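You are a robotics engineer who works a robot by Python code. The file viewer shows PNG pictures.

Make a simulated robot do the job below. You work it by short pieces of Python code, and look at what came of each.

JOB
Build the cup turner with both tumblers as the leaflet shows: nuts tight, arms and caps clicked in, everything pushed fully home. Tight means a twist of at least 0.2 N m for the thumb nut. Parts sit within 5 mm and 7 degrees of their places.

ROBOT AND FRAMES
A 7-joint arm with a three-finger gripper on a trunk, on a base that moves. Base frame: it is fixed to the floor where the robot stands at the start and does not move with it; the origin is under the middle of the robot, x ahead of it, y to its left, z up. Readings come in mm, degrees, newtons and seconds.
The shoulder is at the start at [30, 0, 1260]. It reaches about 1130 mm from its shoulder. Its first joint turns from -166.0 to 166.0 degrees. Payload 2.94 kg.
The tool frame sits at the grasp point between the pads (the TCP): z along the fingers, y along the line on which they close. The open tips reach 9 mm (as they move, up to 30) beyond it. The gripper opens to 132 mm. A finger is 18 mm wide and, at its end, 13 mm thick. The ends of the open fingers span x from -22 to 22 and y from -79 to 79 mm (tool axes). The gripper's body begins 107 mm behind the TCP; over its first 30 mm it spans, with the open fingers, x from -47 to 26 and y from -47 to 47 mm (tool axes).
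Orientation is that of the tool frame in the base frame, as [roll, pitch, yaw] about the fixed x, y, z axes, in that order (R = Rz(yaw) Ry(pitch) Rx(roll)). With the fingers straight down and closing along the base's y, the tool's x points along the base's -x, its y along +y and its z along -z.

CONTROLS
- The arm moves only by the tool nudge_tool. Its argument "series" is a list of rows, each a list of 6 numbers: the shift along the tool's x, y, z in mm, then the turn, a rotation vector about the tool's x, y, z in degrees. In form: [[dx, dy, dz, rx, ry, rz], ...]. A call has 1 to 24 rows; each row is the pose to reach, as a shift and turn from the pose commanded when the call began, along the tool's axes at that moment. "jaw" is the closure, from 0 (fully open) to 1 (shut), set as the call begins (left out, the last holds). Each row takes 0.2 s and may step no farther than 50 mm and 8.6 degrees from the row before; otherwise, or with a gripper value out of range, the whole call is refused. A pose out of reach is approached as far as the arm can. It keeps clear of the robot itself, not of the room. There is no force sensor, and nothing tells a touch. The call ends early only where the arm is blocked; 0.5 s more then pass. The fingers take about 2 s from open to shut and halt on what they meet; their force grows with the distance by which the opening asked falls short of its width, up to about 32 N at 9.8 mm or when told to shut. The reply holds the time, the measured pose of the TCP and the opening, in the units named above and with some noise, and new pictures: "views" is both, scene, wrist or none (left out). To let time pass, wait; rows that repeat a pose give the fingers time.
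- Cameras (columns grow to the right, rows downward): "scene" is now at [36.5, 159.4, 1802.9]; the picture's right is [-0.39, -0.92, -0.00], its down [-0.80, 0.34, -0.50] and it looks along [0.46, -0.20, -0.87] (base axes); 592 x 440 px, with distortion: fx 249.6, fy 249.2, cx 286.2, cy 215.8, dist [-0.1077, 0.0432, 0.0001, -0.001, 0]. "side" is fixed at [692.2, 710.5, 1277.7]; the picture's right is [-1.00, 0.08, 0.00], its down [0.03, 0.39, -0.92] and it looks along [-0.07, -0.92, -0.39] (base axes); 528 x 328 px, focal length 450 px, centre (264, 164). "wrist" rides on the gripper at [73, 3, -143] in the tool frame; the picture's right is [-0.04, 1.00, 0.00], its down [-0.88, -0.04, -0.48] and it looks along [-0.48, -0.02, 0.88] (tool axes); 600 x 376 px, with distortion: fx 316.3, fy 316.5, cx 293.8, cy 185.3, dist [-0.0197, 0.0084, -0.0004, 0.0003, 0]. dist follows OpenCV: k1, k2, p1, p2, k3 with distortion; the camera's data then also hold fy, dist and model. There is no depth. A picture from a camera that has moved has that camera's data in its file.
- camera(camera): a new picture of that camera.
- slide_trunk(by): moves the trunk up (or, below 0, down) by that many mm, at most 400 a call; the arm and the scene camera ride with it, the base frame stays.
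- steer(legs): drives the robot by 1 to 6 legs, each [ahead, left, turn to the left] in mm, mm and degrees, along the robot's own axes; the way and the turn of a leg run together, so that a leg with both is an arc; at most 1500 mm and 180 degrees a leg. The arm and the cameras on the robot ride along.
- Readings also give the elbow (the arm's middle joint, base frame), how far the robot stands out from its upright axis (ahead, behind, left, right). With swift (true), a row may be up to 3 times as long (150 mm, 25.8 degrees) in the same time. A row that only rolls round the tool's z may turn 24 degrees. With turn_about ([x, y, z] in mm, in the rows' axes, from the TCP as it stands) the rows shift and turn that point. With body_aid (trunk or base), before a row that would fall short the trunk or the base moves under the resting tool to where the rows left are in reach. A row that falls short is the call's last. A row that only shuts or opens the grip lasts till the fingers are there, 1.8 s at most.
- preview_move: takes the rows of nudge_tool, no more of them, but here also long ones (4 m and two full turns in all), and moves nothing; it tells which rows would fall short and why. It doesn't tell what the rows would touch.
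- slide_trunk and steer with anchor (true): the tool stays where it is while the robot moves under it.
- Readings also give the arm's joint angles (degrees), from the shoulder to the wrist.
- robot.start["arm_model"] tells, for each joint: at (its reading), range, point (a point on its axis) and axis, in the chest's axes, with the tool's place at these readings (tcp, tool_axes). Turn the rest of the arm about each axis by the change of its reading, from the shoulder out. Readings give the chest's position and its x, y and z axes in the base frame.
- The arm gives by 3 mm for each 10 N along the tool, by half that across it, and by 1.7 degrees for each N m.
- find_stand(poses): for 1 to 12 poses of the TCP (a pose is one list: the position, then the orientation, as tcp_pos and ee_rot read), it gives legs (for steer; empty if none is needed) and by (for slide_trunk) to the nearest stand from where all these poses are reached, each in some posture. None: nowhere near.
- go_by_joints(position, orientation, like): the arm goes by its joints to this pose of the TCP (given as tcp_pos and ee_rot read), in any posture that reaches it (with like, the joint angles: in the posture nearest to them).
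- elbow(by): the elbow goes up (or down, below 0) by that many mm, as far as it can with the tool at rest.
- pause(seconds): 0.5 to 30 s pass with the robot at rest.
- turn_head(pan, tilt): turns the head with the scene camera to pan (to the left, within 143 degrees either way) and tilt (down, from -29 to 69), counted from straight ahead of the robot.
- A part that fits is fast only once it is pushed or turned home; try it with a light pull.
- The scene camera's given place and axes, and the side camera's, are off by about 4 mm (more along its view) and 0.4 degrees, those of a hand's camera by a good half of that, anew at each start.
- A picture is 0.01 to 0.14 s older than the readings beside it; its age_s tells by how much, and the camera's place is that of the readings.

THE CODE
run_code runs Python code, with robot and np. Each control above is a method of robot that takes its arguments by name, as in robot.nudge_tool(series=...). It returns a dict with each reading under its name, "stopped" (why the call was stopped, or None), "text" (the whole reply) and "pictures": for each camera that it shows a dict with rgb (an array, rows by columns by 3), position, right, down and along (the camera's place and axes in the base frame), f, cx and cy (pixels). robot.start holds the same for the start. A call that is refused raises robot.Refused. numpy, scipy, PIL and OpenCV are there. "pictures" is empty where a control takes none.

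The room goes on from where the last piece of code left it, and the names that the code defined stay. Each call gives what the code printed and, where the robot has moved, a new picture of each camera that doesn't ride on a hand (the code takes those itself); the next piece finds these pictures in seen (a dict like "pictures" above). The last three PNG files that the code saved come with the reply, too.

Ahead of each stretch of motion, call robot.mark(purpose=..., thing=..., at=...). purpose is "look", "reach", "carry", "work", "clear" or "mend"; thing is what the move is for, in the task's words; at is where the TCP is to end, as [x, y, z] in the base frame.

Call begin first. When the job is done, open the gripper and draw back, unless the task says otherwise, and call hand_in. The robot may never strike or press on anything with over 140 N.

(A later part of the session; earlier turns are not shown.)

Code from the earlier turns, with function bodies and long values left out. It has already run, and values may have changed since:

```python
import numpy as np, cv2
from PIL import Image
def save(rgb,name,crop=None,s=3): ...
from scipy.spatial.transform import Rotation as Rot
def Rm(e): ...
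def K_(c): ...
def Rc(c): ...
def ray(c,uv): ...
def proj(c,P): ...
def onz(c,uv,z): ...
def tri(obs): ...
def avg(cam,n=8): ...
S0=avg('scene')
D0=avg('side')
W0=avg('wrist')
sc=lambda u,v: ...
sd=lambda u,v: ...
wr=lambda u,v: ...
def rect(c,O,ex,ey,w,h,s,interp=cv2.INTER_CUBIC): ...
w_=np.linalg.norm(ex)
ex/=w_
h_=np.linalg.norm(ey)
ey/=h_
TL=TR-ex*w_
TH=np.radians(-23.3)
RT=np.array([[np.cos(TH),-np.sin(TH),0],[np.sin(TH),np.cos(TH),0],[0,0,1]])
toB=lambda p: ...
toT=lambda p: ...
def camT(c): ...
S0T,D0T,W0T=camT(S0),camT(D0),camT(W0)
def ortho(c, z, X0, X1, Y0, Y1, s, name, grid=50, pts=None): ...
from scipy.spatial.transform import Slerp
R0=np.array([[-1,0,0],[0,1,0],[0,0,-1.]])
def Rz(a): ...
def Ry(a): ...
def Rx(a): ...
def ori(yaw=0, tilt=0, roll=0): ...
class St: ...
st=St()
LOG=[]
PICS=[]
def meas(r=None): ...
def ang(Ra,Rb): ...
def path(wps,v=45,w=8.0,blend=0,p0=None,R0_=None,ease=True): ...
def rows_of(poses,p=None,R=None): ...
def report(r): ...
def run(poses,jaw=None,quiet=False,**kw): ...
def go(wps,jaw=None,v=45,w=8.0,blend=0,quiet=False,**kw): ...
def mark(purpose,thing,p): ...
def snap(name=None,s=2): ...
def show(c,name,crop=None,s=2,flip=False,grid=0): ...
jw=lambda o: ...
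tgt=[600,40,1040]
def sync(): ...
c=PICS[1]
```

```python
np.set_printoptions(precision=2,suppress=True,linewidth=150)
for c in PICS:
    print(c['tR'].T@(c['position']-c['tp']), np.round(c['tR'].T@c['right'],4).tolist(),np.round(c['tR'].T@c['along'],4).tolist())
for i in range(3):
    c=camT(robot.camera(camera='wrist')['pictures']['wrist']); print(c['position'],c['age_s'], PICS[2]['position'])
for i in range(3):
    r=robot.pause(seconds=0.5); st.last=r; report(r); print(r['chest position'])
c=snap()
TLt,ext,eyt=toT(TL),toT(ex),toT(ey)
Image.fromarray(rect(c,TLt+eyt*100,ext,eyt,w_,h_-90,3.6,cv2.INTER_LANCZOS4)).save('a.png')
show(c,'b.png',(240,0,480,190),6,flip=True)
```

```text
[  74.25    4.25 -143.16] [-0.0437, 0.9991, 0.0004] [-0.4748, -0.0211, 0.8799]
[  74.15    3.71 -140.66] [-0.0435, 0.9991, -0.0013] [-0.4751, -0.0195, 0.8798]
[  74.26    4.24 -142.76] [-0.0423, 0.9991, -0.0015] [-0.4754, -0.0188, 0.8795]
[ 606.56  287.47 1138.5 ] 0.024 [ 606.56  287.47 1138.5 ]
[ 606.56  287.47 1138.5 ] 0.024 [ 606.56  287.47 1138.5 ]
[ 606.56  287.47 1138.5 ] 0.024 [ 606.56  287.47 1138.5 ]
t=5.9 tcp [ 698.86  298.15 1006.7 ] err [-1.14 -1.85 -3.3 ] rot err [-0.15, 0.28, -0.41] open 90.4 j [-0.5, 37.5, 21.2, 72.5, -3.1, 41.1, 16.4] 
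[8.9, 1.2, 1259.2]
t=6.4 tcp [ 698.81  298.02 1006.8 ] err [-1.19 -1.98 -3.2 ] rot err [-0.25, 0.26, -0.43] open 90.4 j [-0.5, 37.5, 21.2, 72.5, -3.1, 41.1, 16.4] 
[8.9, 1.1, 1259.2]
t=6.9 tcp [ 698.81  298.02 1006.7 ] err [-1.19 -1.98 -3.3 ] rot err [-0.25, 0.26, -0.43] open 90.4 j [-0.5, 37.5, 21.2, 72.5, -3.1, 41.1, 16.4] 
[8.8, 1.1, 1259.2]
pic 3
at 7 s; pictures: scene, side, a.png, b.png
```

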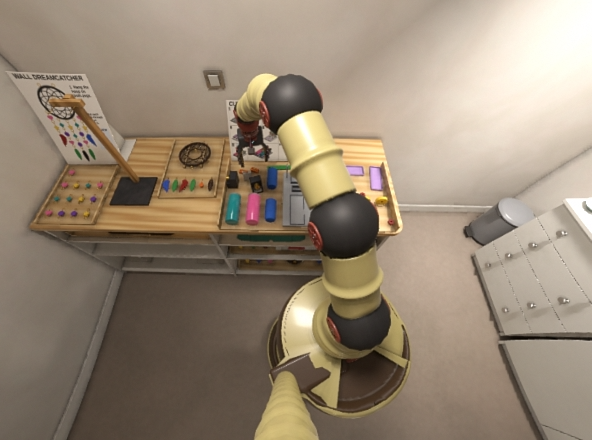

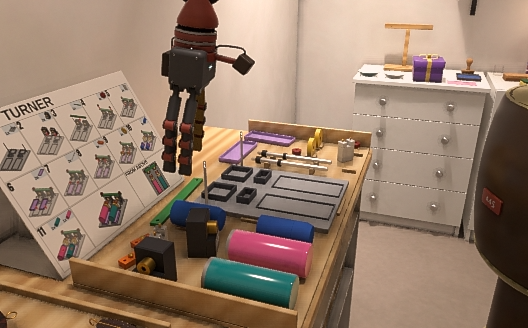

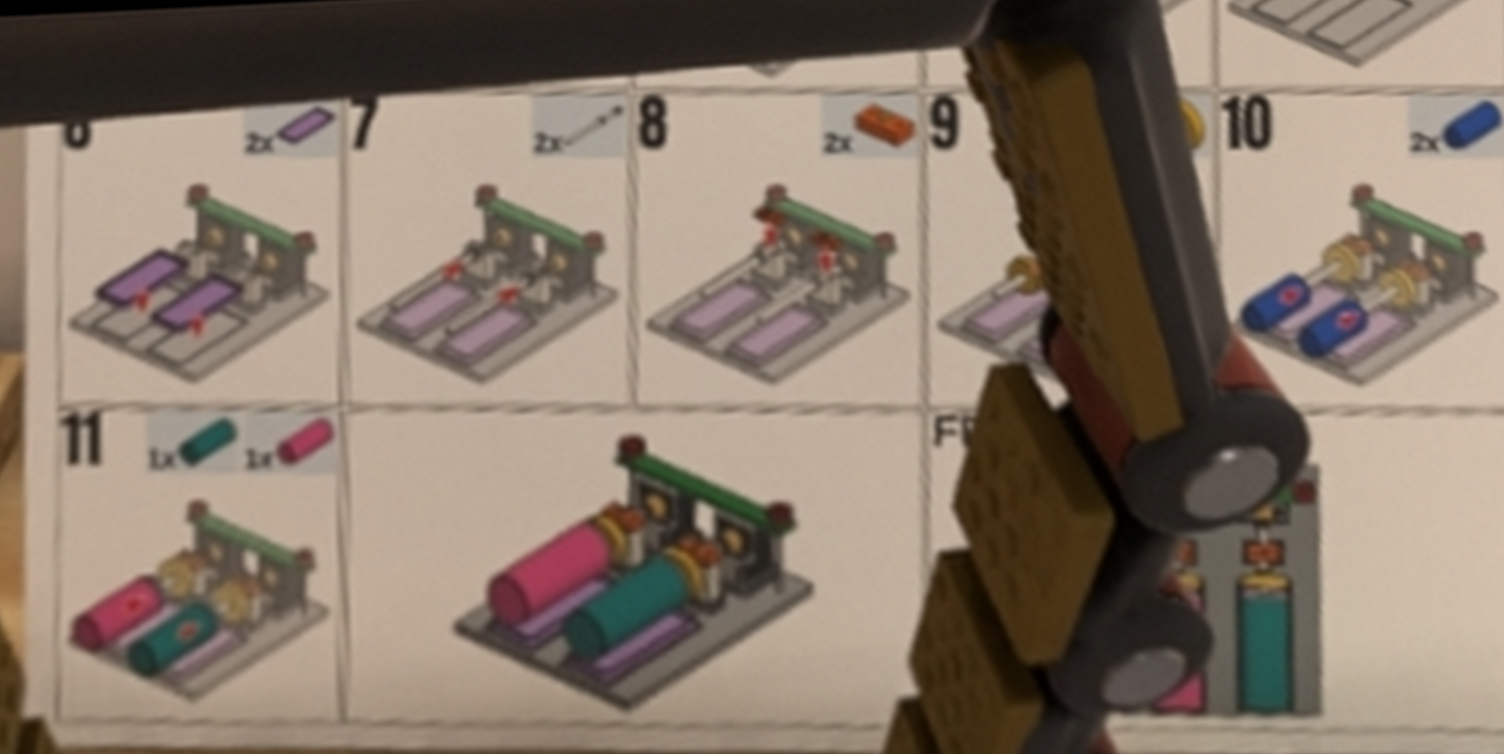

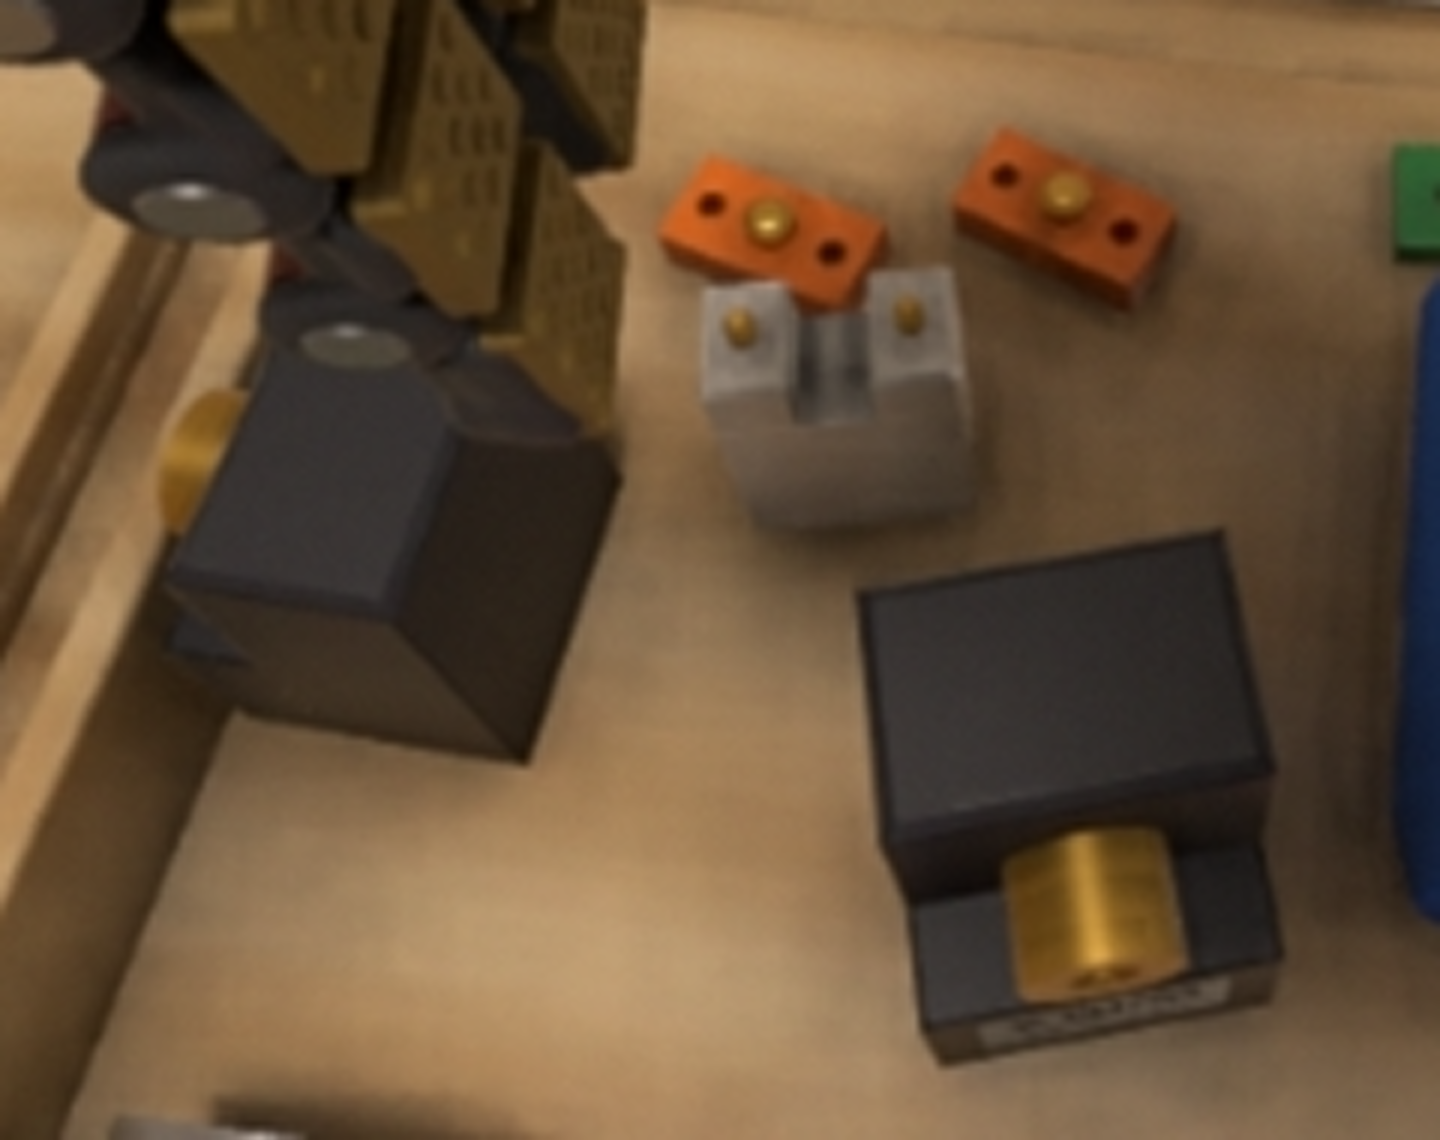

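```python
c=PICS[3]
CP=c['tR'].T@(c['position']-c['tp']); CR=Rc(c)@c['tR']   # cam rows in tool frame
print(CP,CR)
def tool_from(c):
    R=Rc(c).T@CR; return c['position']-R@CP,R
for c in PICS: c['tp'],c['tR']=tool_from(c)
def zoom(c,name,crop,s=6,pts=None,segs=None,gamma=1.0,step=10):
    x0,y0,x1,y1=crop
    im=np.clip(np.asarray(c['rgb'],float),0,255)
    im=(255*(im/255)**gamma).astype(np.uint8)
    im=cv2.resize(im[y0:y1,x0:x1],None,fx=s,fy=s,interpolation=cv2.INTER_CUBIC)
    f=lambda u,v:(int(round(((u-x0+.5)*s-.5)*16)),int(round(((v-y0+.5)*s-.5)*16)))
    if step:
        for u in range(int(np.ceil(x0/step))*step,x1,step):
            x=f(u,0)[0]//16; cv2.line(im,(x,0),(x,6),(255,255,0),1); cv2.putText(im,str(u),(x-12,18),0,0.38,(255,255,0),1)
        for v in range(int(np.ceil(y0/step))*step,y1,step):
            y=f(0,v)[1]//16; cv2.line(im,(0,y),(6,y),(255,255,0),1); cv2.putText(im,str(v),(8,y+4),0,0.38,(255,255,0),1)
    if segs is not None:
        for a,b in segs:
            q=proj(c,np.linspace(a,b,5))
            for i in range(4): cv2.line(im,f(*q[i]),f(*q[i+1]),(0,255,0),1,cv2.LINE_AA,4)
    if pts is not None:
        for q in proj(c,pts): cv2.circle(im,f(*q),40,(0,255,255),1,cv2.LINE_AA,4)
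    if name: Image.fromarray(im).save(name)
    return im
def Z(crop,s): return lambda x,y:(crop[0]+(x+.5)/s-.5,crop[1]+(y+.5)/s-.5)
zoom(PICS[0],'a.png',(335,255,495,355),8,gamma=.7)
zoom(PICS[1],'b.png',(210,100,390,250),7,gamma=.7)
zoom(PICS[3],'c.png',(0,0,190,165),7,gamma=.7)
```

```text
[  74.14    4.51 -142.94] [[-0.04  1.    0.  ]
 [-0.88 -0.04 -0.48]
 [-0.47 -0.02  0.88]]
at 7 s; pictures: a.png, b.png, c.png
```

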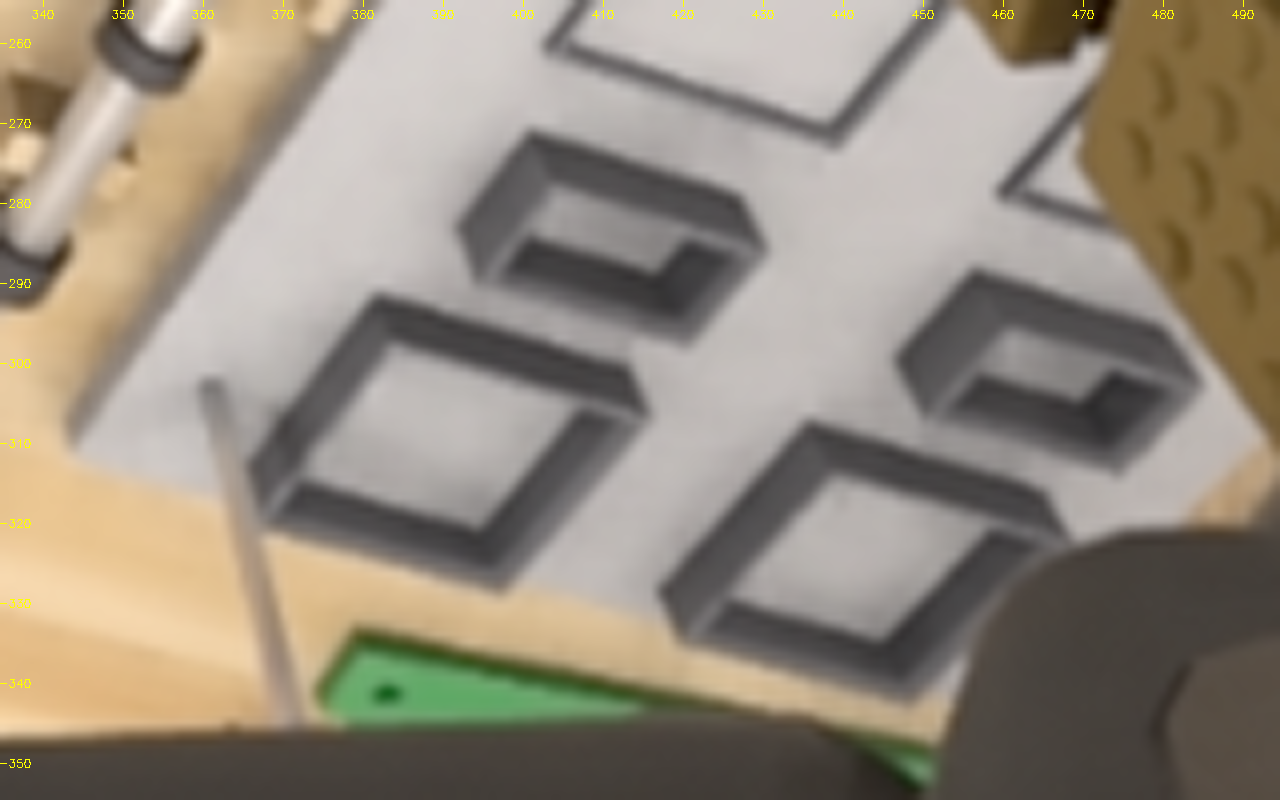

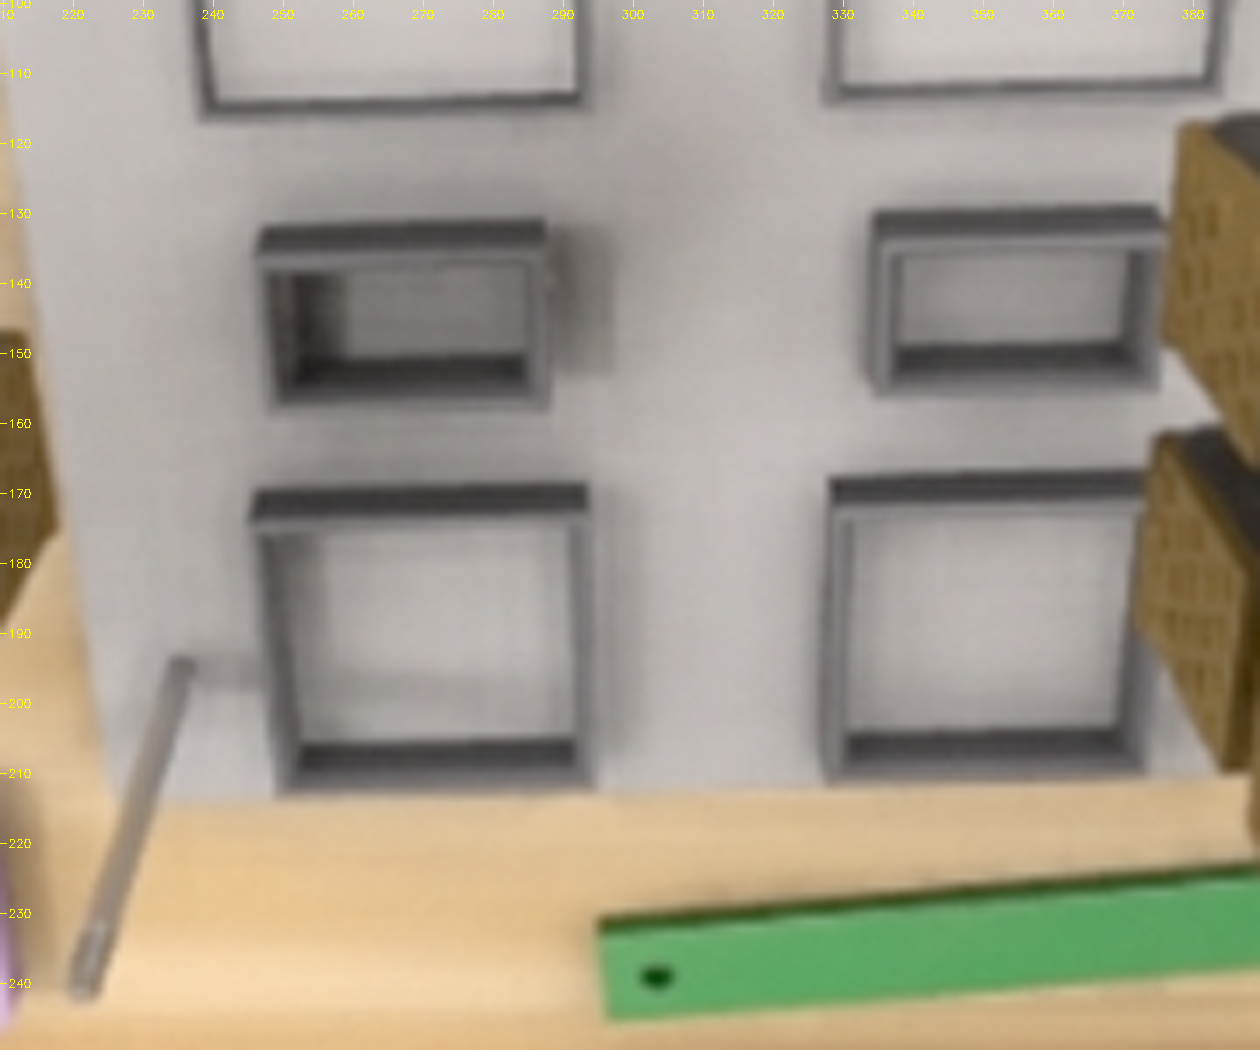

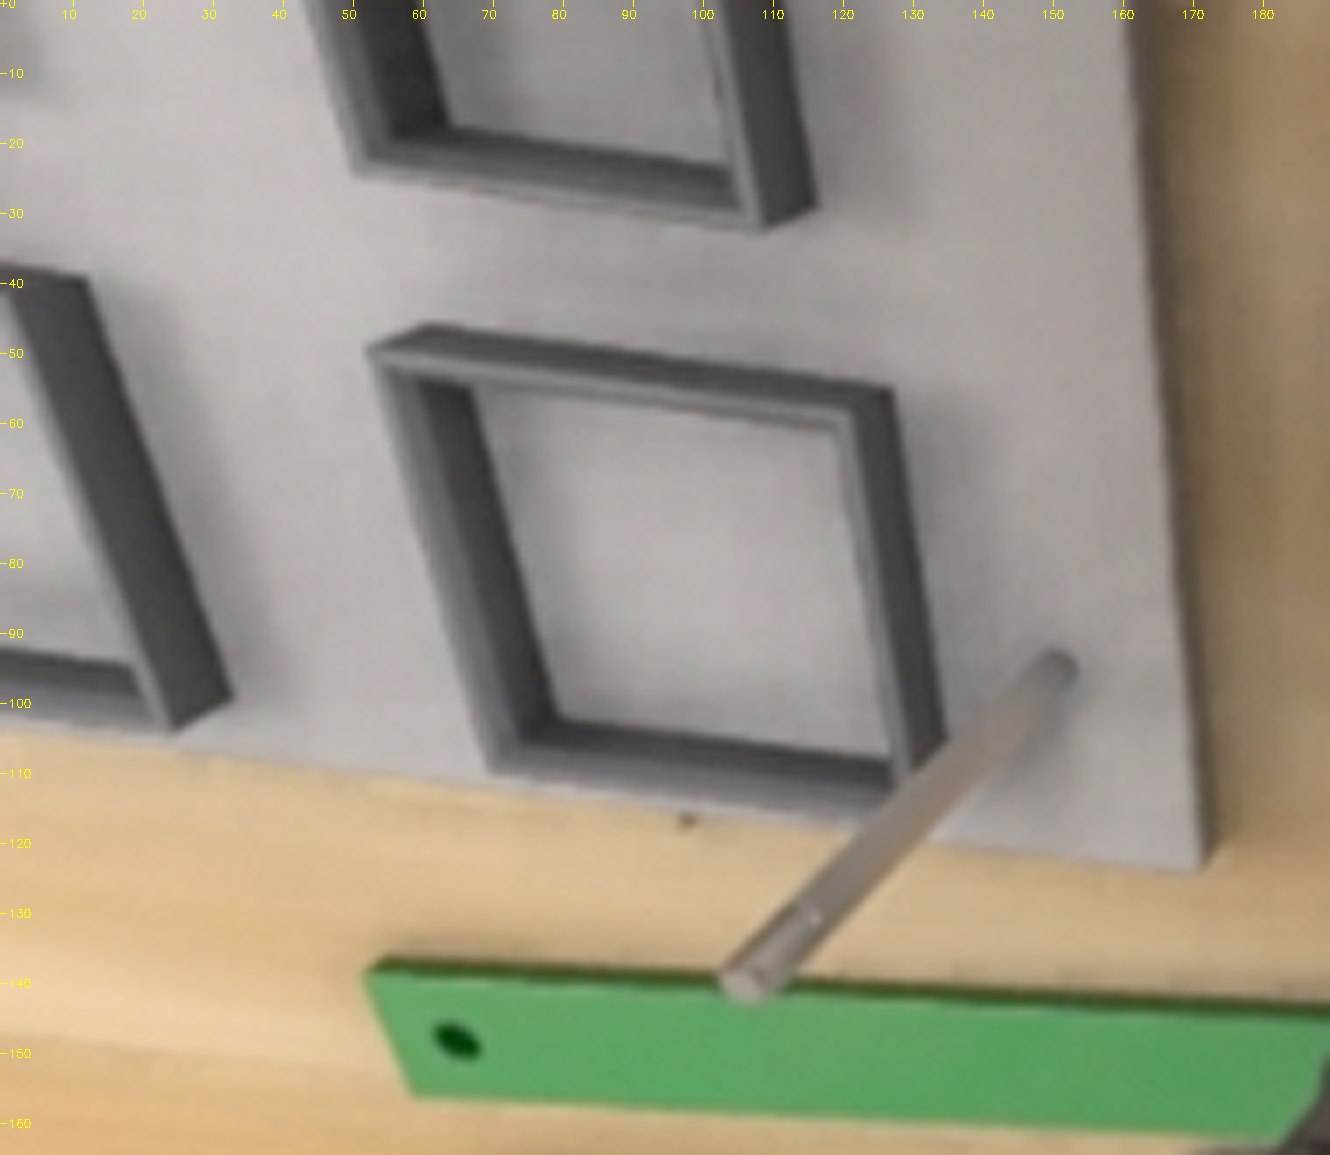

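```python
z0=Z((335,255),8);z1=Z((210,100),7);z3=Z((0,0),7);zm=Z((240,0),6)
zf=lambda x,y:zm(1439-x,1139-y)
OBS={
'barhole':{0:z0(388,693),1:z1(656,977),3:z3(457,1041)},
'Lmot_fr_bot':{0:z0(808,420),1:z1(829,478),3:z3(428,322)},
'Rmot_fl_bot':{0:z0(633,367),1:z1(588,482),3:z3(89,276)},
'Rmot_bl_top':{0:z0(503,594),1:z1(597,789),3:z3(174,733)},
'Lmot_br_top':{0:z0(685,643),1:z1(825,781),3:z3(488,773)},
'Lmot_in_bl':{0:z0(882,641),1:z1(1118,730)},
'Lst_br_top':{0:z0(927,417),1:z1(874,399),3:z3(355,177)},
'Lst_bl_top':{0:z0(1121,474),1:z1(1158,392),3:z3(764,229)},
'Rst_fr_bot':{0:z0(530,129),1:z1(260,227)},
'Rmot_fr_bot':{0:z0(377,293),1:z1(254,491)},
'Rtray_bl':{0:z0(836,149),1:z1(594,110)},
'Ltray_br':{0:z0(995,193),1:z1(823,105)},
'Rstud_bot':{0:z0(211,388),1:z1(181,667)},
'barc':{0:z0(322,704),1:z1(606,1022),3:z3(414,1095)},
'mot1_fr_top':{1:wr(1033,340),3:zf(1273,768)},
'mot1_fl_top':{1:wr(1139,298),3:zf(885,838)},
'mot1_br_top':{1:wr(1036,376),3:zf(1223,529)},
'mot1_bl_top':{1:wr(1137,349),3:zf(857,592)},
'nutA':{0:wr(582,462),1:wr(181,257)},
}
for n,o in OBS.items(): print(n,*tri([(PICS[i],uv) for i,uv in o.items()]))
```

```text
barhole [818.53  45.5  814.43] [0.9, 1.6, 2.1]
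Lmot_fr_bot [700.12  79.38 821.36] [0.9, 1.6, 1.5]
Rmot_fl_bot [699.36  36.04 821.3 ] [0.7, 1.4, 1.6]
Rmot_bl_top [757.88  34.93 834.14] [1.0, 2.0, 2.2]
Lmot_br_top [757.61  78.67 835.01] [0.9, 1.7, 2.5]
Lmot_in_bl [758.32 138.17 817.42] [0.3, 0.3]
Lst_br_top [678.38  85.7  836.65] [1.0, 1.4, 2.0]
Lst_bl_top [679.12 134.19 835.82] [0.8, 1.3, 1.5]
Rst_fr_bot [648.74 -17.34 820.26] [0.5, 0.5]
Rmot_fr_bot [698.71 -23.98 820.15] [0.4, 0.4]
Rtray_bl [630.73  40.55 821.76] [0.9, 0.9]
Ltray_br [631.63  79.03 819.53] [0.5, 0.5]
Rstud_bot [736.08 -42.45 818.98] [0.6, 0.6]
barc [830.55  34.57 813.16] [1.9, 1.3, 2.7]
mot1_fr_top [677.63 275.08 883.24] [2.2, 2.2]
mot1_fl_top [660.   324.58 881.23] [1.1, 1.1]
mot1_br_top [705.92 285.5  880.4 ] [1.8, 1.8]
mot1_bl_top [690.44 334.64 881.5 ] [1.6, 1.6]
nutA [ 636.32 -204.64  821.07] [1.0, 1.0]
at 7 s; pictures: none, as the robot has not moved
```

```python
from scipy.optimize import least_squares
HE=np.zeros(6)
def cal(c,he=None,d=None):
    he=HE if he is None else he
    if 'tp' not in c: return c
    tp,tR=c['tp'],c['tR']
    if d is not None: tp=tp+d[:3]; tR=Rot.from_rotvec(np.radians(d[3:])).as_matrix()@tR
    M=CR@Rot.from_rotvec(np.radians(he[3:])).as_matrix().T@tR.T
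    o=dict(c); o['position']=tp+tR@(CP+he[:3]); o['right'],o['down'],o['along']=M
    return o
def BA(OBS,sp=(0.15,0.04),verbose=True):
    names=list(OBS); ids=sorted({i for o in OBS.values() for i in o})
    X0=np.array([tri([(cal(PICS[i]),uv) for i,uv in OBS[n].items()])[0] for n in names])
    per={i:([k for k,n in enumerate(names) if i in OBS[n]],np.array([OBS[n][i] for n in names if i in OBS[n]])) for i in ids}
    def f(x):
        he=x[:6]; D=x[6:6+6*len(ids)].reshape(-1,6); X=x[6+6*len(ids):].reshape(-1,3)
        r=[he[:3]/2.5,he[3:]/0.3,(D[:,:3]/sp[0]).ravel(),(D[:,3:]/sp[1]).ravel()]
        for j,i in enumerate(ids):
            ks,uv=per[i]; r.append(((proj(cal(PICS[i],he,D[j]),X[ks])-uv)/0.4).ravel())
        return np.concatenate(r)
    s=least_squares(f,np.concatenate([HE,np.zeros(6*len(ids)),X0.ravel()]),loss='soft_l1',f_scale=1.5)
    cov=np.linalg.inv(s.jac.T@s.jac)
    X=s.x[6+6*len(ids):].reshape(-1,3)
    print('HE',s.x[:6],'sd',np.sqrt(np.diag(cov))[:6],'rms px',0.4*np.sqrt(np.mean(s.fun[6+6*len(ids):]**2)))
    if verbose:
        print(s.x[6:6+6*len(ids)].reshape(-1,6))
        for n,x in zip(names,X):
            if not n.startswith('_'): print(n,x,[round(float(np.linalg.norm(proj(cal(PICS[i],s.x[:6],s.x[6+6*ids.index(i):12+6*ids.index(i)]),x)[0]-uv)),1) for i,uv in OBS[n].items()])
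    return s.x[:6],dict(zip(names,X))
he,XX=BA(OBS)
```

```text
HE [-0.56  3.58 -0.94 -0.55 -0.25  0.11] sd [2.01 1.9  2.56 0.27 0.21 0.08] rms px 0.7032643160190588
[[-0.01  0.01 -0.02  0.    0.01 -0.01]
 [ 0.04 -0.01  0.04 -0.01 -0.02  0.  ]
 [-0.03  0.   -0.02  0.01  0.01  0.  ]]
barhole [819.15  53.03 817.  ] [0.2, 0.1, 0.1]
Lmot_fr_bot [700.81  87.21 824.37] [0.2, 0.3, 0.3]
Rmot_fl_bot [700.31  43.99 823.43] [0.1, 0.2, 0.1]
Rmot_bl_top [758.5   42.51 836.57] [0.3, 0.4, 0.1]
Lmot_br_top [758.51  86.16 837.87] [0.3, 0.5, 0.4]
Lmot_in_bl [758.1  143.94 823.81] [0.1, 0.0]
Lst_br_top [679.51  93.42 839.52] [0.5, 0.2, 0.3]
Lst_bl_top [679.93 141.72 839.6 ] [0.2, 0.3, 0.1]
Rst_fr_bot [649.6   -9.98 823.49] [0.1, 0.0]
Rmot_fr_bot [699.43 -16.75 823.41] [0.0, 0.0]
Rtray_bl [631.42  47.64 825.97] [0.2, 0.2]
Ltray_br [632.35  85.74 824.58] [0.2, 0.1]
Rstud_bot [736.73 -35.23 821.97] [0.2, 0.2]
barc [831.31  42.   815.8 ] [0.6, 0.2, 0.2]
mot1_fr_top [676.55 281.8  883.39] [6.5, 0.6]
mot1_fl_top [660.82 329.95 886.5 ] [0.0, 0.0]
mot1_br_top [706.77 291.37 884.77] [0.5, 0.3]
mot1_bl_top [691.09 339.82 887.05] [0.5, 0.3]
nutA [ 637.58 -197.23  820.65] [0.5, 0.5]
at 7 s; pictures: none, as the robot has not moved
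```

```python
OBS['mot1_fr_top']={1:wr(1033,340),3:zf(1273,768)}; del OBS['mot1_fr_top']
def two(c,ca,cb,name,s=7,**k):
    a=zoom(c,None,ca,s,**k); b=zoom(c,None,cb,s,**k)
    h=max(a.shape[0],b.shape[0]); pad=lambda m:np.pad(m,((0,h-m.shape[0]),(0,0),(0,0)))
    Image.fromarray(np.hstack([pad(a),pad(b)])).save(name)
two(PICS[0],(55,150,180,310),(410,115,535,275),'a.png',6,gamma=.6)
two(PICS[1],(140,135,230,275),(365,110,465,290),'b.png',7,gamma=.6)
```

```text
at 7 s; pictures: a.png, b.png
```

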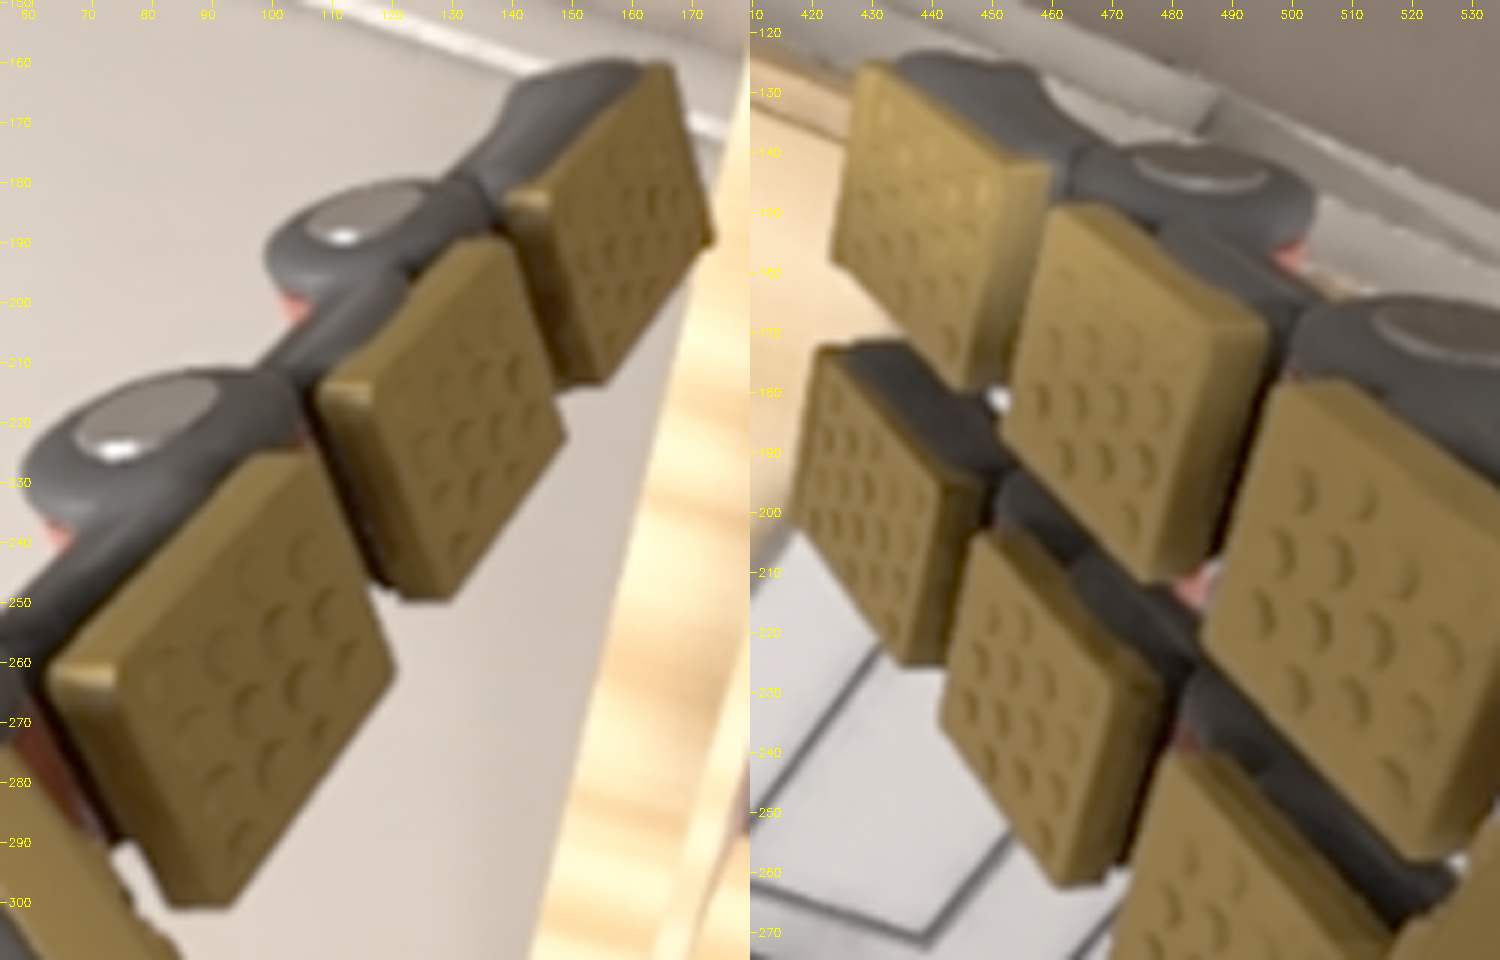

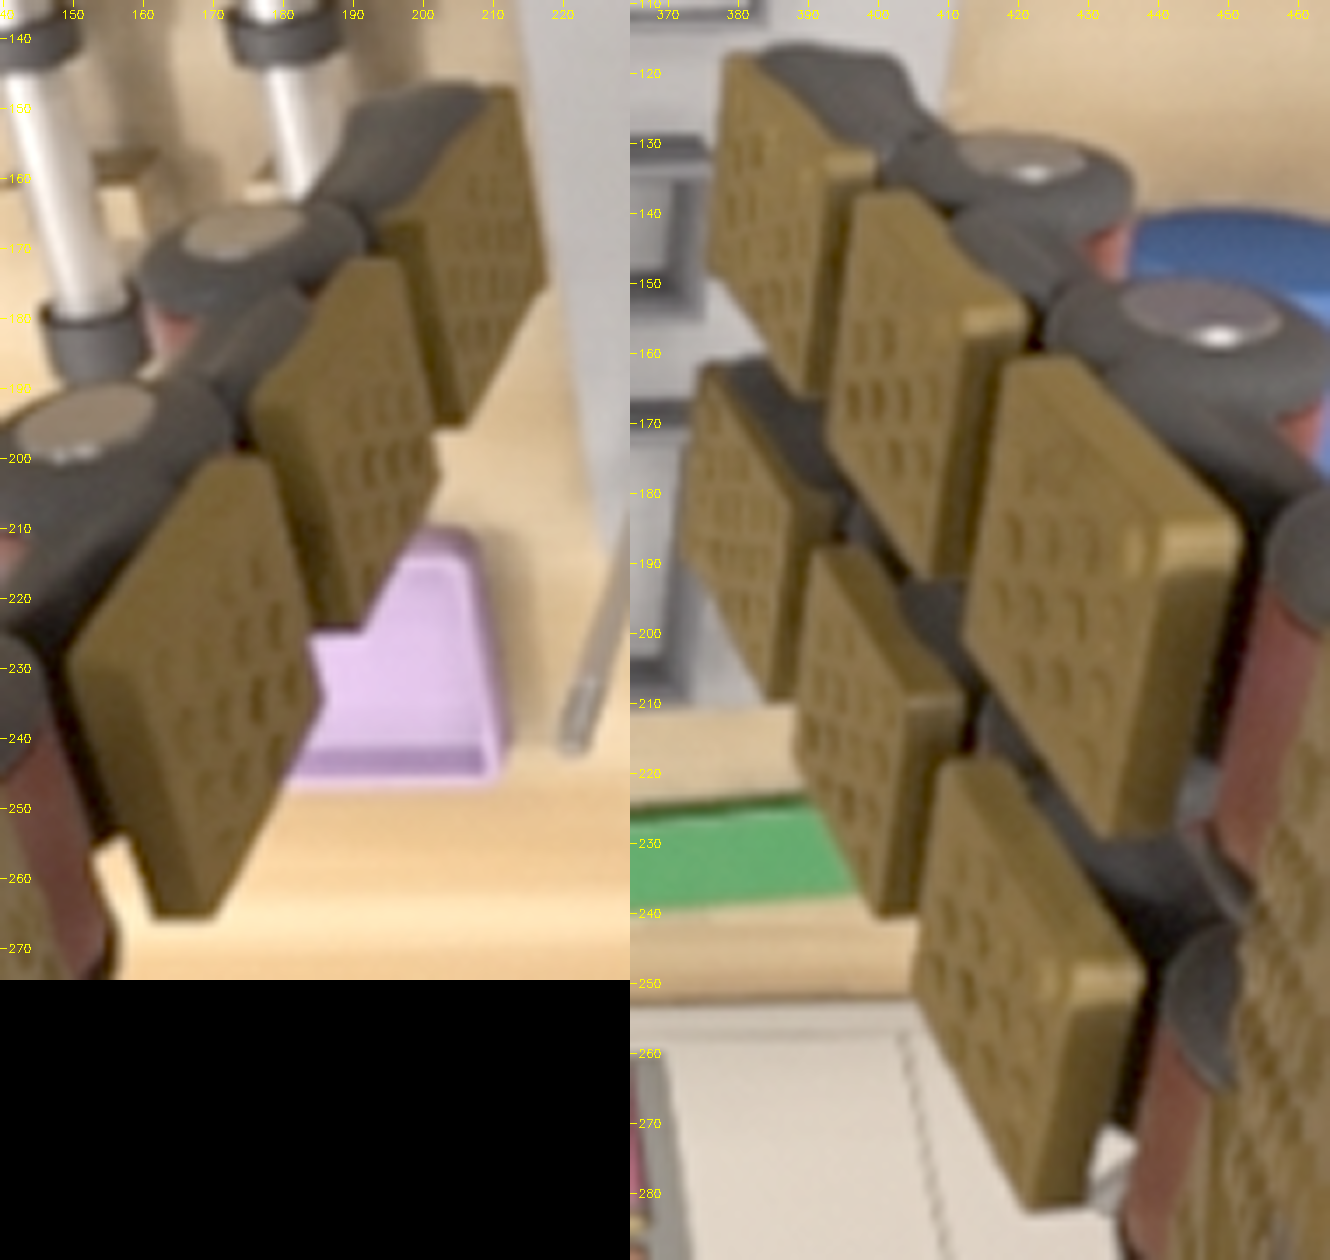

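```python
a=Z((55,150),6);b=lambda x,y:Z((410,115),6)(x-750,y);a1=Z((140,135),7);b1=lambda x,y:Z((365,110),7)(x-630,y)
FING=[(132.1,[(9,-1,a(669,63)),(-9,-1,a(716,243)),(22,1,b(859,61)),(4,1,b(830,260)),(-4,1,b(815,346)),(-22,1,b(789,520))]),
(90.4,[(9,-1,a1(513,87)),(-9,-1,a1(548,280)),(22,1,b1(725,52)),(4,1,b1(706,265)),(-4,1,b1(699,366)),(-22,1,b1(681,553))])]
def toolcam(he=None,c=None):
    c=dict(PICS[0] if c is None else c); c['tp']=np.zeros(3); c['tR']=np.eye(3); return cal(c,he)
def onplane(c,uv,n,d):
    o,v=ray(c,uv); n=np.array(n,float); return o+v*(d-o@n)/(v@n)
for h in [np.zeros(6),he]:
    for op,L in FING:
        print(op,[onplane(toolcam(h),uv,[0,1,0],s*op/2).round(1).tolist() for x,s,uv in L])
def BA(OBS,sp=(0.15,0.04),verbose=True):
    names=list(OBS); ids=sorted({i for o in OBS.values() for i in o})
    X0=np.array([tri([(cal(PICS[i]),uv) for i,uv in OBS[n].items()])[0] for n in names])
    per={i:([k for k,n in enumerate(names) if i in OBS[n]],np.array([OBS[n][i] for n in names if i in OBS[n]])) for i in ids}
    nf=len(FING); o1=6+nf+2; o2=o1+6*len(ids)
    def f(x):
        he=x[:6]; D=x[o1:o2].reshape(-1,6); X=x[o2:].reshape(-1,3); zs=x[6:6+nf]; dw,do=x[6+nf:o1]
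        r=[he[:3]/2.5,he[3:]/0.3,[(zs[0]-9)/1.0,dw/0.7,do/0.7],(D[:,:3]/sp[0]).ravel(),(D[:,3:]/sp[1]).ravel()]
        tc=toolcam(he)
        for (op,L),z in zip(FING,zs):
            Pp=[[xx+(dw if xx in(9,22,-4) else -dw),s*(op/2+do),z] for xx,s,uv in L]
            r.append(((proj(tc,Pp)-np.array([uv for _,_,uv in L]))/0.6).ravel())
        for j,i in enumerate(ids):
            ks,uv=per[i]; r.append(((proj(cal(PICS[i],he,D[j]),X[ks])-uv)/0.35).ravel())
        return np.concatenate(r)
    s=least_squares(f,np.concatenate([HE,[9]+[22]*(nf-1),[0,0],np.zeros(6*len(ids)),X0.ravel()]),loss='soft_l1',f_scale=1.5)
    cov=np.linalg.inv(s.jac.T@s.jac)
    X=s.x[o2:].reshape(-1,3)
    print('HE',s.x[:6],'sd',np.sqrt(np.diag(cov))[:6],'tips',s.x[6:o1],'rms',np.sqrt(np.mean(s.fun**2)))
    if verbose:
        print(s.fun[9+6*len(ids):9+6*len(ids)+12*nf]*.6)
        for n,x in zip(names,X):
            if not n.startswith('_'): print(n,x,[round(float(np.linalg.norm(proj(cal(PICS[i],s.x[:6]),x)[0]-uv)),1) for i,uv in OBS[n].items()])
    return s.x[:6],dict(zip(names,X))
he,XX=BA(OBS)
```

```text
132.1 [[9.4, -66.0, 10.3], [-8.9, -66.0, 10.5], [25.6, 66.0, 2.5], [8.7, 66.0, 1.9], [0.7, 66.1, 2.1], [-16.3, 66.0, 1.5]]
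90.4 [[8.9, -45.2, 28.2], [-9.1, -45.2, 28.6], [26.7, 45.2, 14.4], [10.1, 45.2, 14.6], [1.9, 45.2, 14.2], [-15.0, 45.2, 14.8]]
132.1 [[3.7, -66.0, 20.6], [-15.9, -66.0, 20.7], [28.1, 66.0, -10.5], [12.5, 66.0, -11.0], [5.1, 66.0, -10.9], [-10.6, 66.0, -11.4]]
90.4 [[0.7, -45.2, 45.5], [-19.2, -45.2, 45.7], [31.1, 45.2, -5.7], [16.4, 45.2, -5.5], [9.2, 45.2, -5.8], [-5.8, 45.2, -5.3]]
HE [-1.16 -2.53  1.15 -0.27 -0.32  0.09] sd [0.56 0.62 1.4  0.19 0.15 0.06] tips [ 7.93 23.91 -0.16  0.36] rms 0.8200966954062336
[ 0.03  0.27 -0.11 -0.05  0.45 -0.   -0.12 -0.11  0.01 -0.02 -0.36 -0.56 -0.04  0.03 -0.04  0.6  -0.19  0.07 -0.06  0.43 -0.21 -0.48  0.07 -0.37]
barhole [821.69  45.16 815.89] [0.3, 1.2, 0.2]
Lmot_fr_bot [703.31  79.32 822.7 ] [0.5, 1.0, 0.0]
Rmot_fl_bot [702.73  36.08 822.08] [0.4, 1.1, 0.2]
Rmot_bl_top [760.95  34.67 835.35] [0.4, 1.4, 0.3]
Lmot_br_top [761.04  78.33 836.33] [0.3, 1.7, 0.7]
Lmot_in_bl [760.71 136.07 821.93] [0.2, 1.2]
Lst_br_top [681.94  85.57 837.74] [0.2, 1.4, 0.5]
Lst_bl_top [682.44 133.92 837.43] [0.3, 1.0, 0.2]
Rst_fr_bot [651.99 -17.86 822.47] [0.3, 1.3]
Rmot_fr_bot [701.73 -24.62 822.58] [0.3, 1.2]
Rtray_bl [633.92  39.71 824.43] [0.6, 1.6]
Ltray_br [634.89  77.78 822.79] [0.2, 1.3]
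Rstud_bot [738.92 -43.07 821.42] [0.4, 1.3]
barc [833.82  34.16 814.91] [0.5, 1.0, 0.4]
mot1_fl_top [663.45 323.17 882.61] [1.4, 0.3]
mot1_br_top [709.52 284.29 881.54] [1.9, 0.6]
mot1_bl_top [693.9  333.08 883.27] [1.9, 0.6]
nutA [ 639.76 -204.54  821.03] [0.8, 1.7]
at 7 s; pictures: none, as the robot has not moved
```

```python
print([c['age_s'] for c in PICS])
HE=he.copy()
for n in ['barhole','Lmot_fr_bot','Lst_br_top']:
    print(n,[(proj(cal(PICS[i]),XX[n])[0]-uv).round(1).tolist() for i,uv in OBS[n].items()])
he,XX=BA(OBS,sp=(0.8,0.08))
print(PICS[2]['position']-PICS[3]['position'])
g=lambda c:cv2.cvtColor(np.asarray(c['rgb']).astype(np.float32),cv2.COLOR_RGB2GRAY)
print(cv2.phaseCorrelate(g(PICS[2])[0:110,200:400].copy(),g(PICS[3])[0:110,200:400].copy()))
```

```text
[0.023, 0.035, 0.024, 0.018]
barhole [[0.1, -0.3], [-0.1, 1.2], [0.0, -0.2]]
Lmot_fr_bot [[0.3, -0.3], [-0.2, 0.9], [-0.0, 0.0]]
Lst_br_top [[-0.2, -0.1], [0.1, 1.4], [0.0, -0.5]]
HE [-1.35 -2.39  1.93 -0.19 -0.29  0.06] sd [0.68 0.71 1.31 0.2  0.22 0.1 ] tips [ 8.6  24.58 -0.17  0.3 ] rms 0.5129956804212278
[ 0.06  0.09 -0.12 -0.22  0.53  0.08 -0.06 -0.02  0.05  0.13 -0.34 -0.41  0.04 -0.08  0.02  0.49 -0.15  0.11 -0.04  0.48 -0.2  -0.38  0.06 -0.27]
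barhole [821.72  45.07 814.82] [0.1, 1.2, 0.7]
Lmot_fr_bot [703.31  79.15 821.7 ] [0.3, 1.0, 0.5]
Rmot_fl_bot [702.79  35.9  821.12] [0.1, 1.2, 0.6]
Rmot_bl_top [761.02  34.55 834.34] [0.3, 1.4, 0.9]
Lmot_br_top [761.06  78.23 835.28] [0.2, 1.7, 1.1]
Lmot_in_bl [760.8  136.03 820.75] [0.1, 1.2]
Lst_br_top [681.95  85.41 836.77] [0.3, 1.4, 1.0]
Lst_bl_top [682.38 133.77 836.43] [0.1, 1.1, 0.6]
Rst_fr_bot [652.05 -18.18 821.69] [0.1, 1.3]
Rmot_fr_bot [701.8  -24.88 821.76] [0.0, 1.3]
Rtray_bl [633.97  39.46 823.51] [0.4, 1.6]
Ltray_br [634.96  77.61 821.73] [0.1, 1.4]
Rstud_bot [738.99 -43.29 820.6 ] [0.2, 1.4]
barc [833.87  34.07 813.8 ] [0.7, 1.0, 0.9]
mot1_fl_top [663.   322.75 882.25] [1.4, 1.0]
mot1_br_top [709.1  284.11 880.79] [1.9, 1.3]
mot1_bl_top [693.36 332.71 882.71] [1.9, 1.3]
nutA [ 639.68 -204.86  820.89] [0.6, 1.7]
[-0.09 -0.04  0.1 ]
((0.080166764378518, 0.15541544878176694), 0.9553720523516337)
at 7 s; pictures: none, as the robot has not moved
```

```python
from scipy.ndimage import map_coordinates, gaussian_filter
HE=he.copy()
def snap(name=None,s=2,quiet=False):
    prev=None
    for k in range(8):
        c=camT(robot.camera(camera='wrist')['pictures']['wrist'])
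        if prev is not None and np.linalg.norm(c['position']-prev['position'])<0.15: break
        prev=c
    c['tp'],c['tR']=tool_from(c); c['open']=st.last['opening']; c['cp'],c['cR']=st.p.copy(),st.R.copy()
    PICS.append(c)
    if name: show(c,name,s=s,flip=False)
    e=np.degrees(Rot.from_matrix(c['tR']@st.R.T).as_rotvec())
    if not quiet: print('pic',len(PICS)-1,'tries',k+1,'tcp',c['tp'],'err',c['tp']-st.p,e)
    return cal(c)
def box(ctr,size,R=np.eye(3)): return (np.array(ctr,float),np.array(size,float)/2,R)
def place(boxes,p,R): return [(np.array(p)+R@c,h,R@Q) for c,h,Q in boxes]
def bedges(boxes):
    E=[]
    for c,h,R in boxes:
        for ax in range(3):
            o=[k for k in range(3) if k!=ax]
            for s1 in(-1,1):
                for s2 in(-1,1):
                    a=np.zeros(3);a[o[0]]=s1;a[o[1]]=s2;b=a.copy();a[ax]=-1;b[ax]=1
                    E.append((c+R@(a*h),c+R@(b*h)))
    return E
def hidden(cam,Pts,boxes,eps=0.25):
    o=np.array(cam['position']);hid=np.zeros(len(Pts),bool)
    for c,h,R in boxes:
        oo=R.T@(o-c); d=(Pts-o)@R; hh=np.maximum(h-eps,0.01)
        with np.errstate(divide='ignore',invalid='ignore'):
            t1=(-hh-oo)/d;t2=(hh-oo)/d
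        tn=np.minimum(t1,t2).max(1);tf=np.maximum(t1,t2).min(1)
        hid|=(tn<tf)&(tn<1)&(tf>0)
    return hid
def tipz(op): return np.interp(op,[0,30,60,90,132],[29,30,29,24.5,9])
def fingerboxes(c,grow=1.0):
    if 'tp' not in c: return []
    op=c['open'];z=tipz(op);B=[]
    for x,s in[(0,-1),(13,1),(-13,1)]:
        B.append(box([x,s*(op/2+7.5),z-12],[18+2*grow,15+2*grow,24+2*grow]))
        B.append(box([x,s*(op/2+11),z-54],[20+2*grow,22+2*grow,64]))
        B.append(box([x,s*(op/4+33),z-105],[22,op/2+10,50]) if False else box([x,s*(0.3*op+22),z-105],[22,36,50]))
    return place(B,c['tp'],c['tR'])
def prep(c):
    if '_g' not in c:
        im=np.asarray(c['rgb'],float); im=255*(im/255)**0.75
        c['_g']=[gaussian_filter(im[...,k],0.6) for k in range(3)]
    return c['_g']
def fit(model,x0,cams,sig=None,search=(5,3,2,1.5),n=14,occ=(),verbose=True,thr=2.5):
    # model(x)->(edges,boxes); edges: (a,b) segments, or callables cam->(a,b)
    x=np.array(x0,float); x0=x.copy(); sig=np.full(len(x),50.) if sig is None else np.array(sig,float)
    ts=(np.arange(n)+.5)/n*0.84+0.08
    def pts(x,c):
        E,B=model(x,c) if model.__code__.co_argcount>1 else model(x)
        A=np.array([e[0] for e in E]);Bb=np.array([e[1] for e in E])
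        return (A[:,None]+ts[None,:,None]*(Bb-A)[:,None]).reshape(-1,3),np.repeat(Bb-A,n,0),B
    for sr in search:
        M=[]
        for c in cams:
            Pp,Dd,B=pts(x,c); G=prep(c); H,W=G[0].shape
            uv=proj(c,Pp); t=proj(c,Pp+Dd*1e-3)-uv; L=np.linalg.norm(t,axis=1)*1e3; t/=np.linalg.norm(t,axis=1)[:,None]+1e-12
            nn=np.stack([-t[:,1],t[:,0]],1)
            ok=~hidden(c,Pp,list(B)+list(occ)+fingerboxes(c))&(uv[:,0]>3)&(uv[:,0]<W-4)&(uv[:,1]>3)&(uv[:,1]<(340 if 'tp' in c else H-4))&(L>1.5)&((Pp-c['position'])@c['along']>20)
            ss=np.arange(-sr-.5,sr+.51,.25)
            Q=uv[:,None]+ss[None,:,None]*nn[:,None]
            pr=sum(np.stack([map_coordinates(g_,[Q[...,1]+k*t[:,None,1],Q[...,0]+k*t[:,None,0]],order=1,mode='nearest') for g_ in G],-1) for k in(-1,0,1))/3
            gr=np.linalg.norm(pr[:,4:]-pr[:,:-4],axis=2); s2=ss[2:-2]
            k=np.argmax(gr*np.exp(-(s2/(sr*1.2))**2/2),1); ii=np.arange(len(k))
            for _ in range(3):
                kk=np.clip(k,1,len(s2)-2); k=kk+np.argmax(np.stack([gr[ii,kk-1],gr[ii,kk]+1e-9,gr[ii,kk+1]],1),1)-1
            ok&=(k>0)&(k<len(s2)-1)&(gr[ii,k]>thr); k=np.clip(k,1,len(s2)-2)
            wv=np.clip(gr-0.6*gr[ii,k][:,None],0,None)*(np.abs(np.arange(len(s2))[None]-k[:,None])<=4)
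            off=(wv*s2).sum(1)/(wv.sum(1)+1e-9)
            w=np.clip(gr[ii,k]/15,0.25,1)*np.sqrt(np.clip(L/n/2,0.05,1))
            M.append((ok,uv+off[:,None]*nn,nn,w))
        def f(x):
            r=[(x-x0)/sig]
            for c,(ok,q,nn,w) in zip(cams,M):
                r.append((((proj(c,pts(x,c)[0])-q)*nn).sum(1)*w/0.4)[ok])
            return np.concatenate(r)
        s=least_squares(f,x,loss='cauchy',f_scale=max(1.0,sr/2)); x=s.x
    if verbose: print('fit',x,'n',[int(m[0].sum()) for m in M],'med px %.2f'%(np.median(np.abs(s.fun[len(x):]))*.4))
    return x
def overlay(c,model,x,name,crop=None,s=None,gamma=.7,occ=(),margin=14,maxs=10):
    E,B=model(x,c) if model.__code__.co_argcount>1 else model(x)
    Pp=np.concatenate([np.linspace(a,b,max(2,int(np.linalg.norm(b-a)/1.5))) for a,b in E]); Pp=Pp[~hidden(c,Pp,list(B)+list(occ))]
    uv=proj(c,Pp);H,W=c['rgb'].shape[:2]
    if crop is None: crop=(int(max(0,uv[:,0].min()-margin)),int(max(0,uv[:,1].min()-margin)),int(min(W,uv[:,0].max()+margin)),int(min(H,uv[:,1].max()+margin)))
    s=s or int(max(2,min(maxs,900/(crop[2]-crop[0]),750/(crop[3]-crop[1]))))
    im=zoom(c,None,crop,s,gamma=gamma,step=10 if s>=4 else 50)
    for u,v in uv: cv2.circle(im,(int(((u-crop[0]+.5)*s-.5)*16),int(((v-crop[1]+.5)*s-.5)*16)),14,(0,255,0),-1,cv2.LINE_AA,4)
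    if name: Image.fromarray(im).save(name)
    return im
def hs(ims,name):
    h=max(i.shape[0] for i in ims); Image.fromarray(np.hstack([np.pad(m,((0,h-m.shape[0]),(0,4),(0,0))) for m in ims])).save(name)
ZT=809.
def motor_boxes(w,d,dt,h,hs_):
    # origin: bottom centre; front (coupling) is -X
    return [box([d/2-dt/2,0,h/2],[dt,w,h]),box([-dt/2,0,hs_/2],[d-dt,w,hs_])]
def m_motor(x):
    B=place(motor_boxes(*x[4:9]),[x[0],x[1],x[3]],Rz(x[2])); return bedges(B),B
cams=[cal(PICS[1]),cal(PICS[3])]
xm=fit(m_motor,[678,300.5,18,809,51,48,32,73,35],cams,sig=[9,9,9,3,9,9,9,9,9])
hs([overlay(c,m_motor,xm,None,s=6) for c in cams],'a.png')
```

```text
fit [678.64 301.43  17.33 808.66  51.51  49.64  35.18  73.08  36.13] n [175, 146] med px 0.21
at 7 s; pictures: a.png
```

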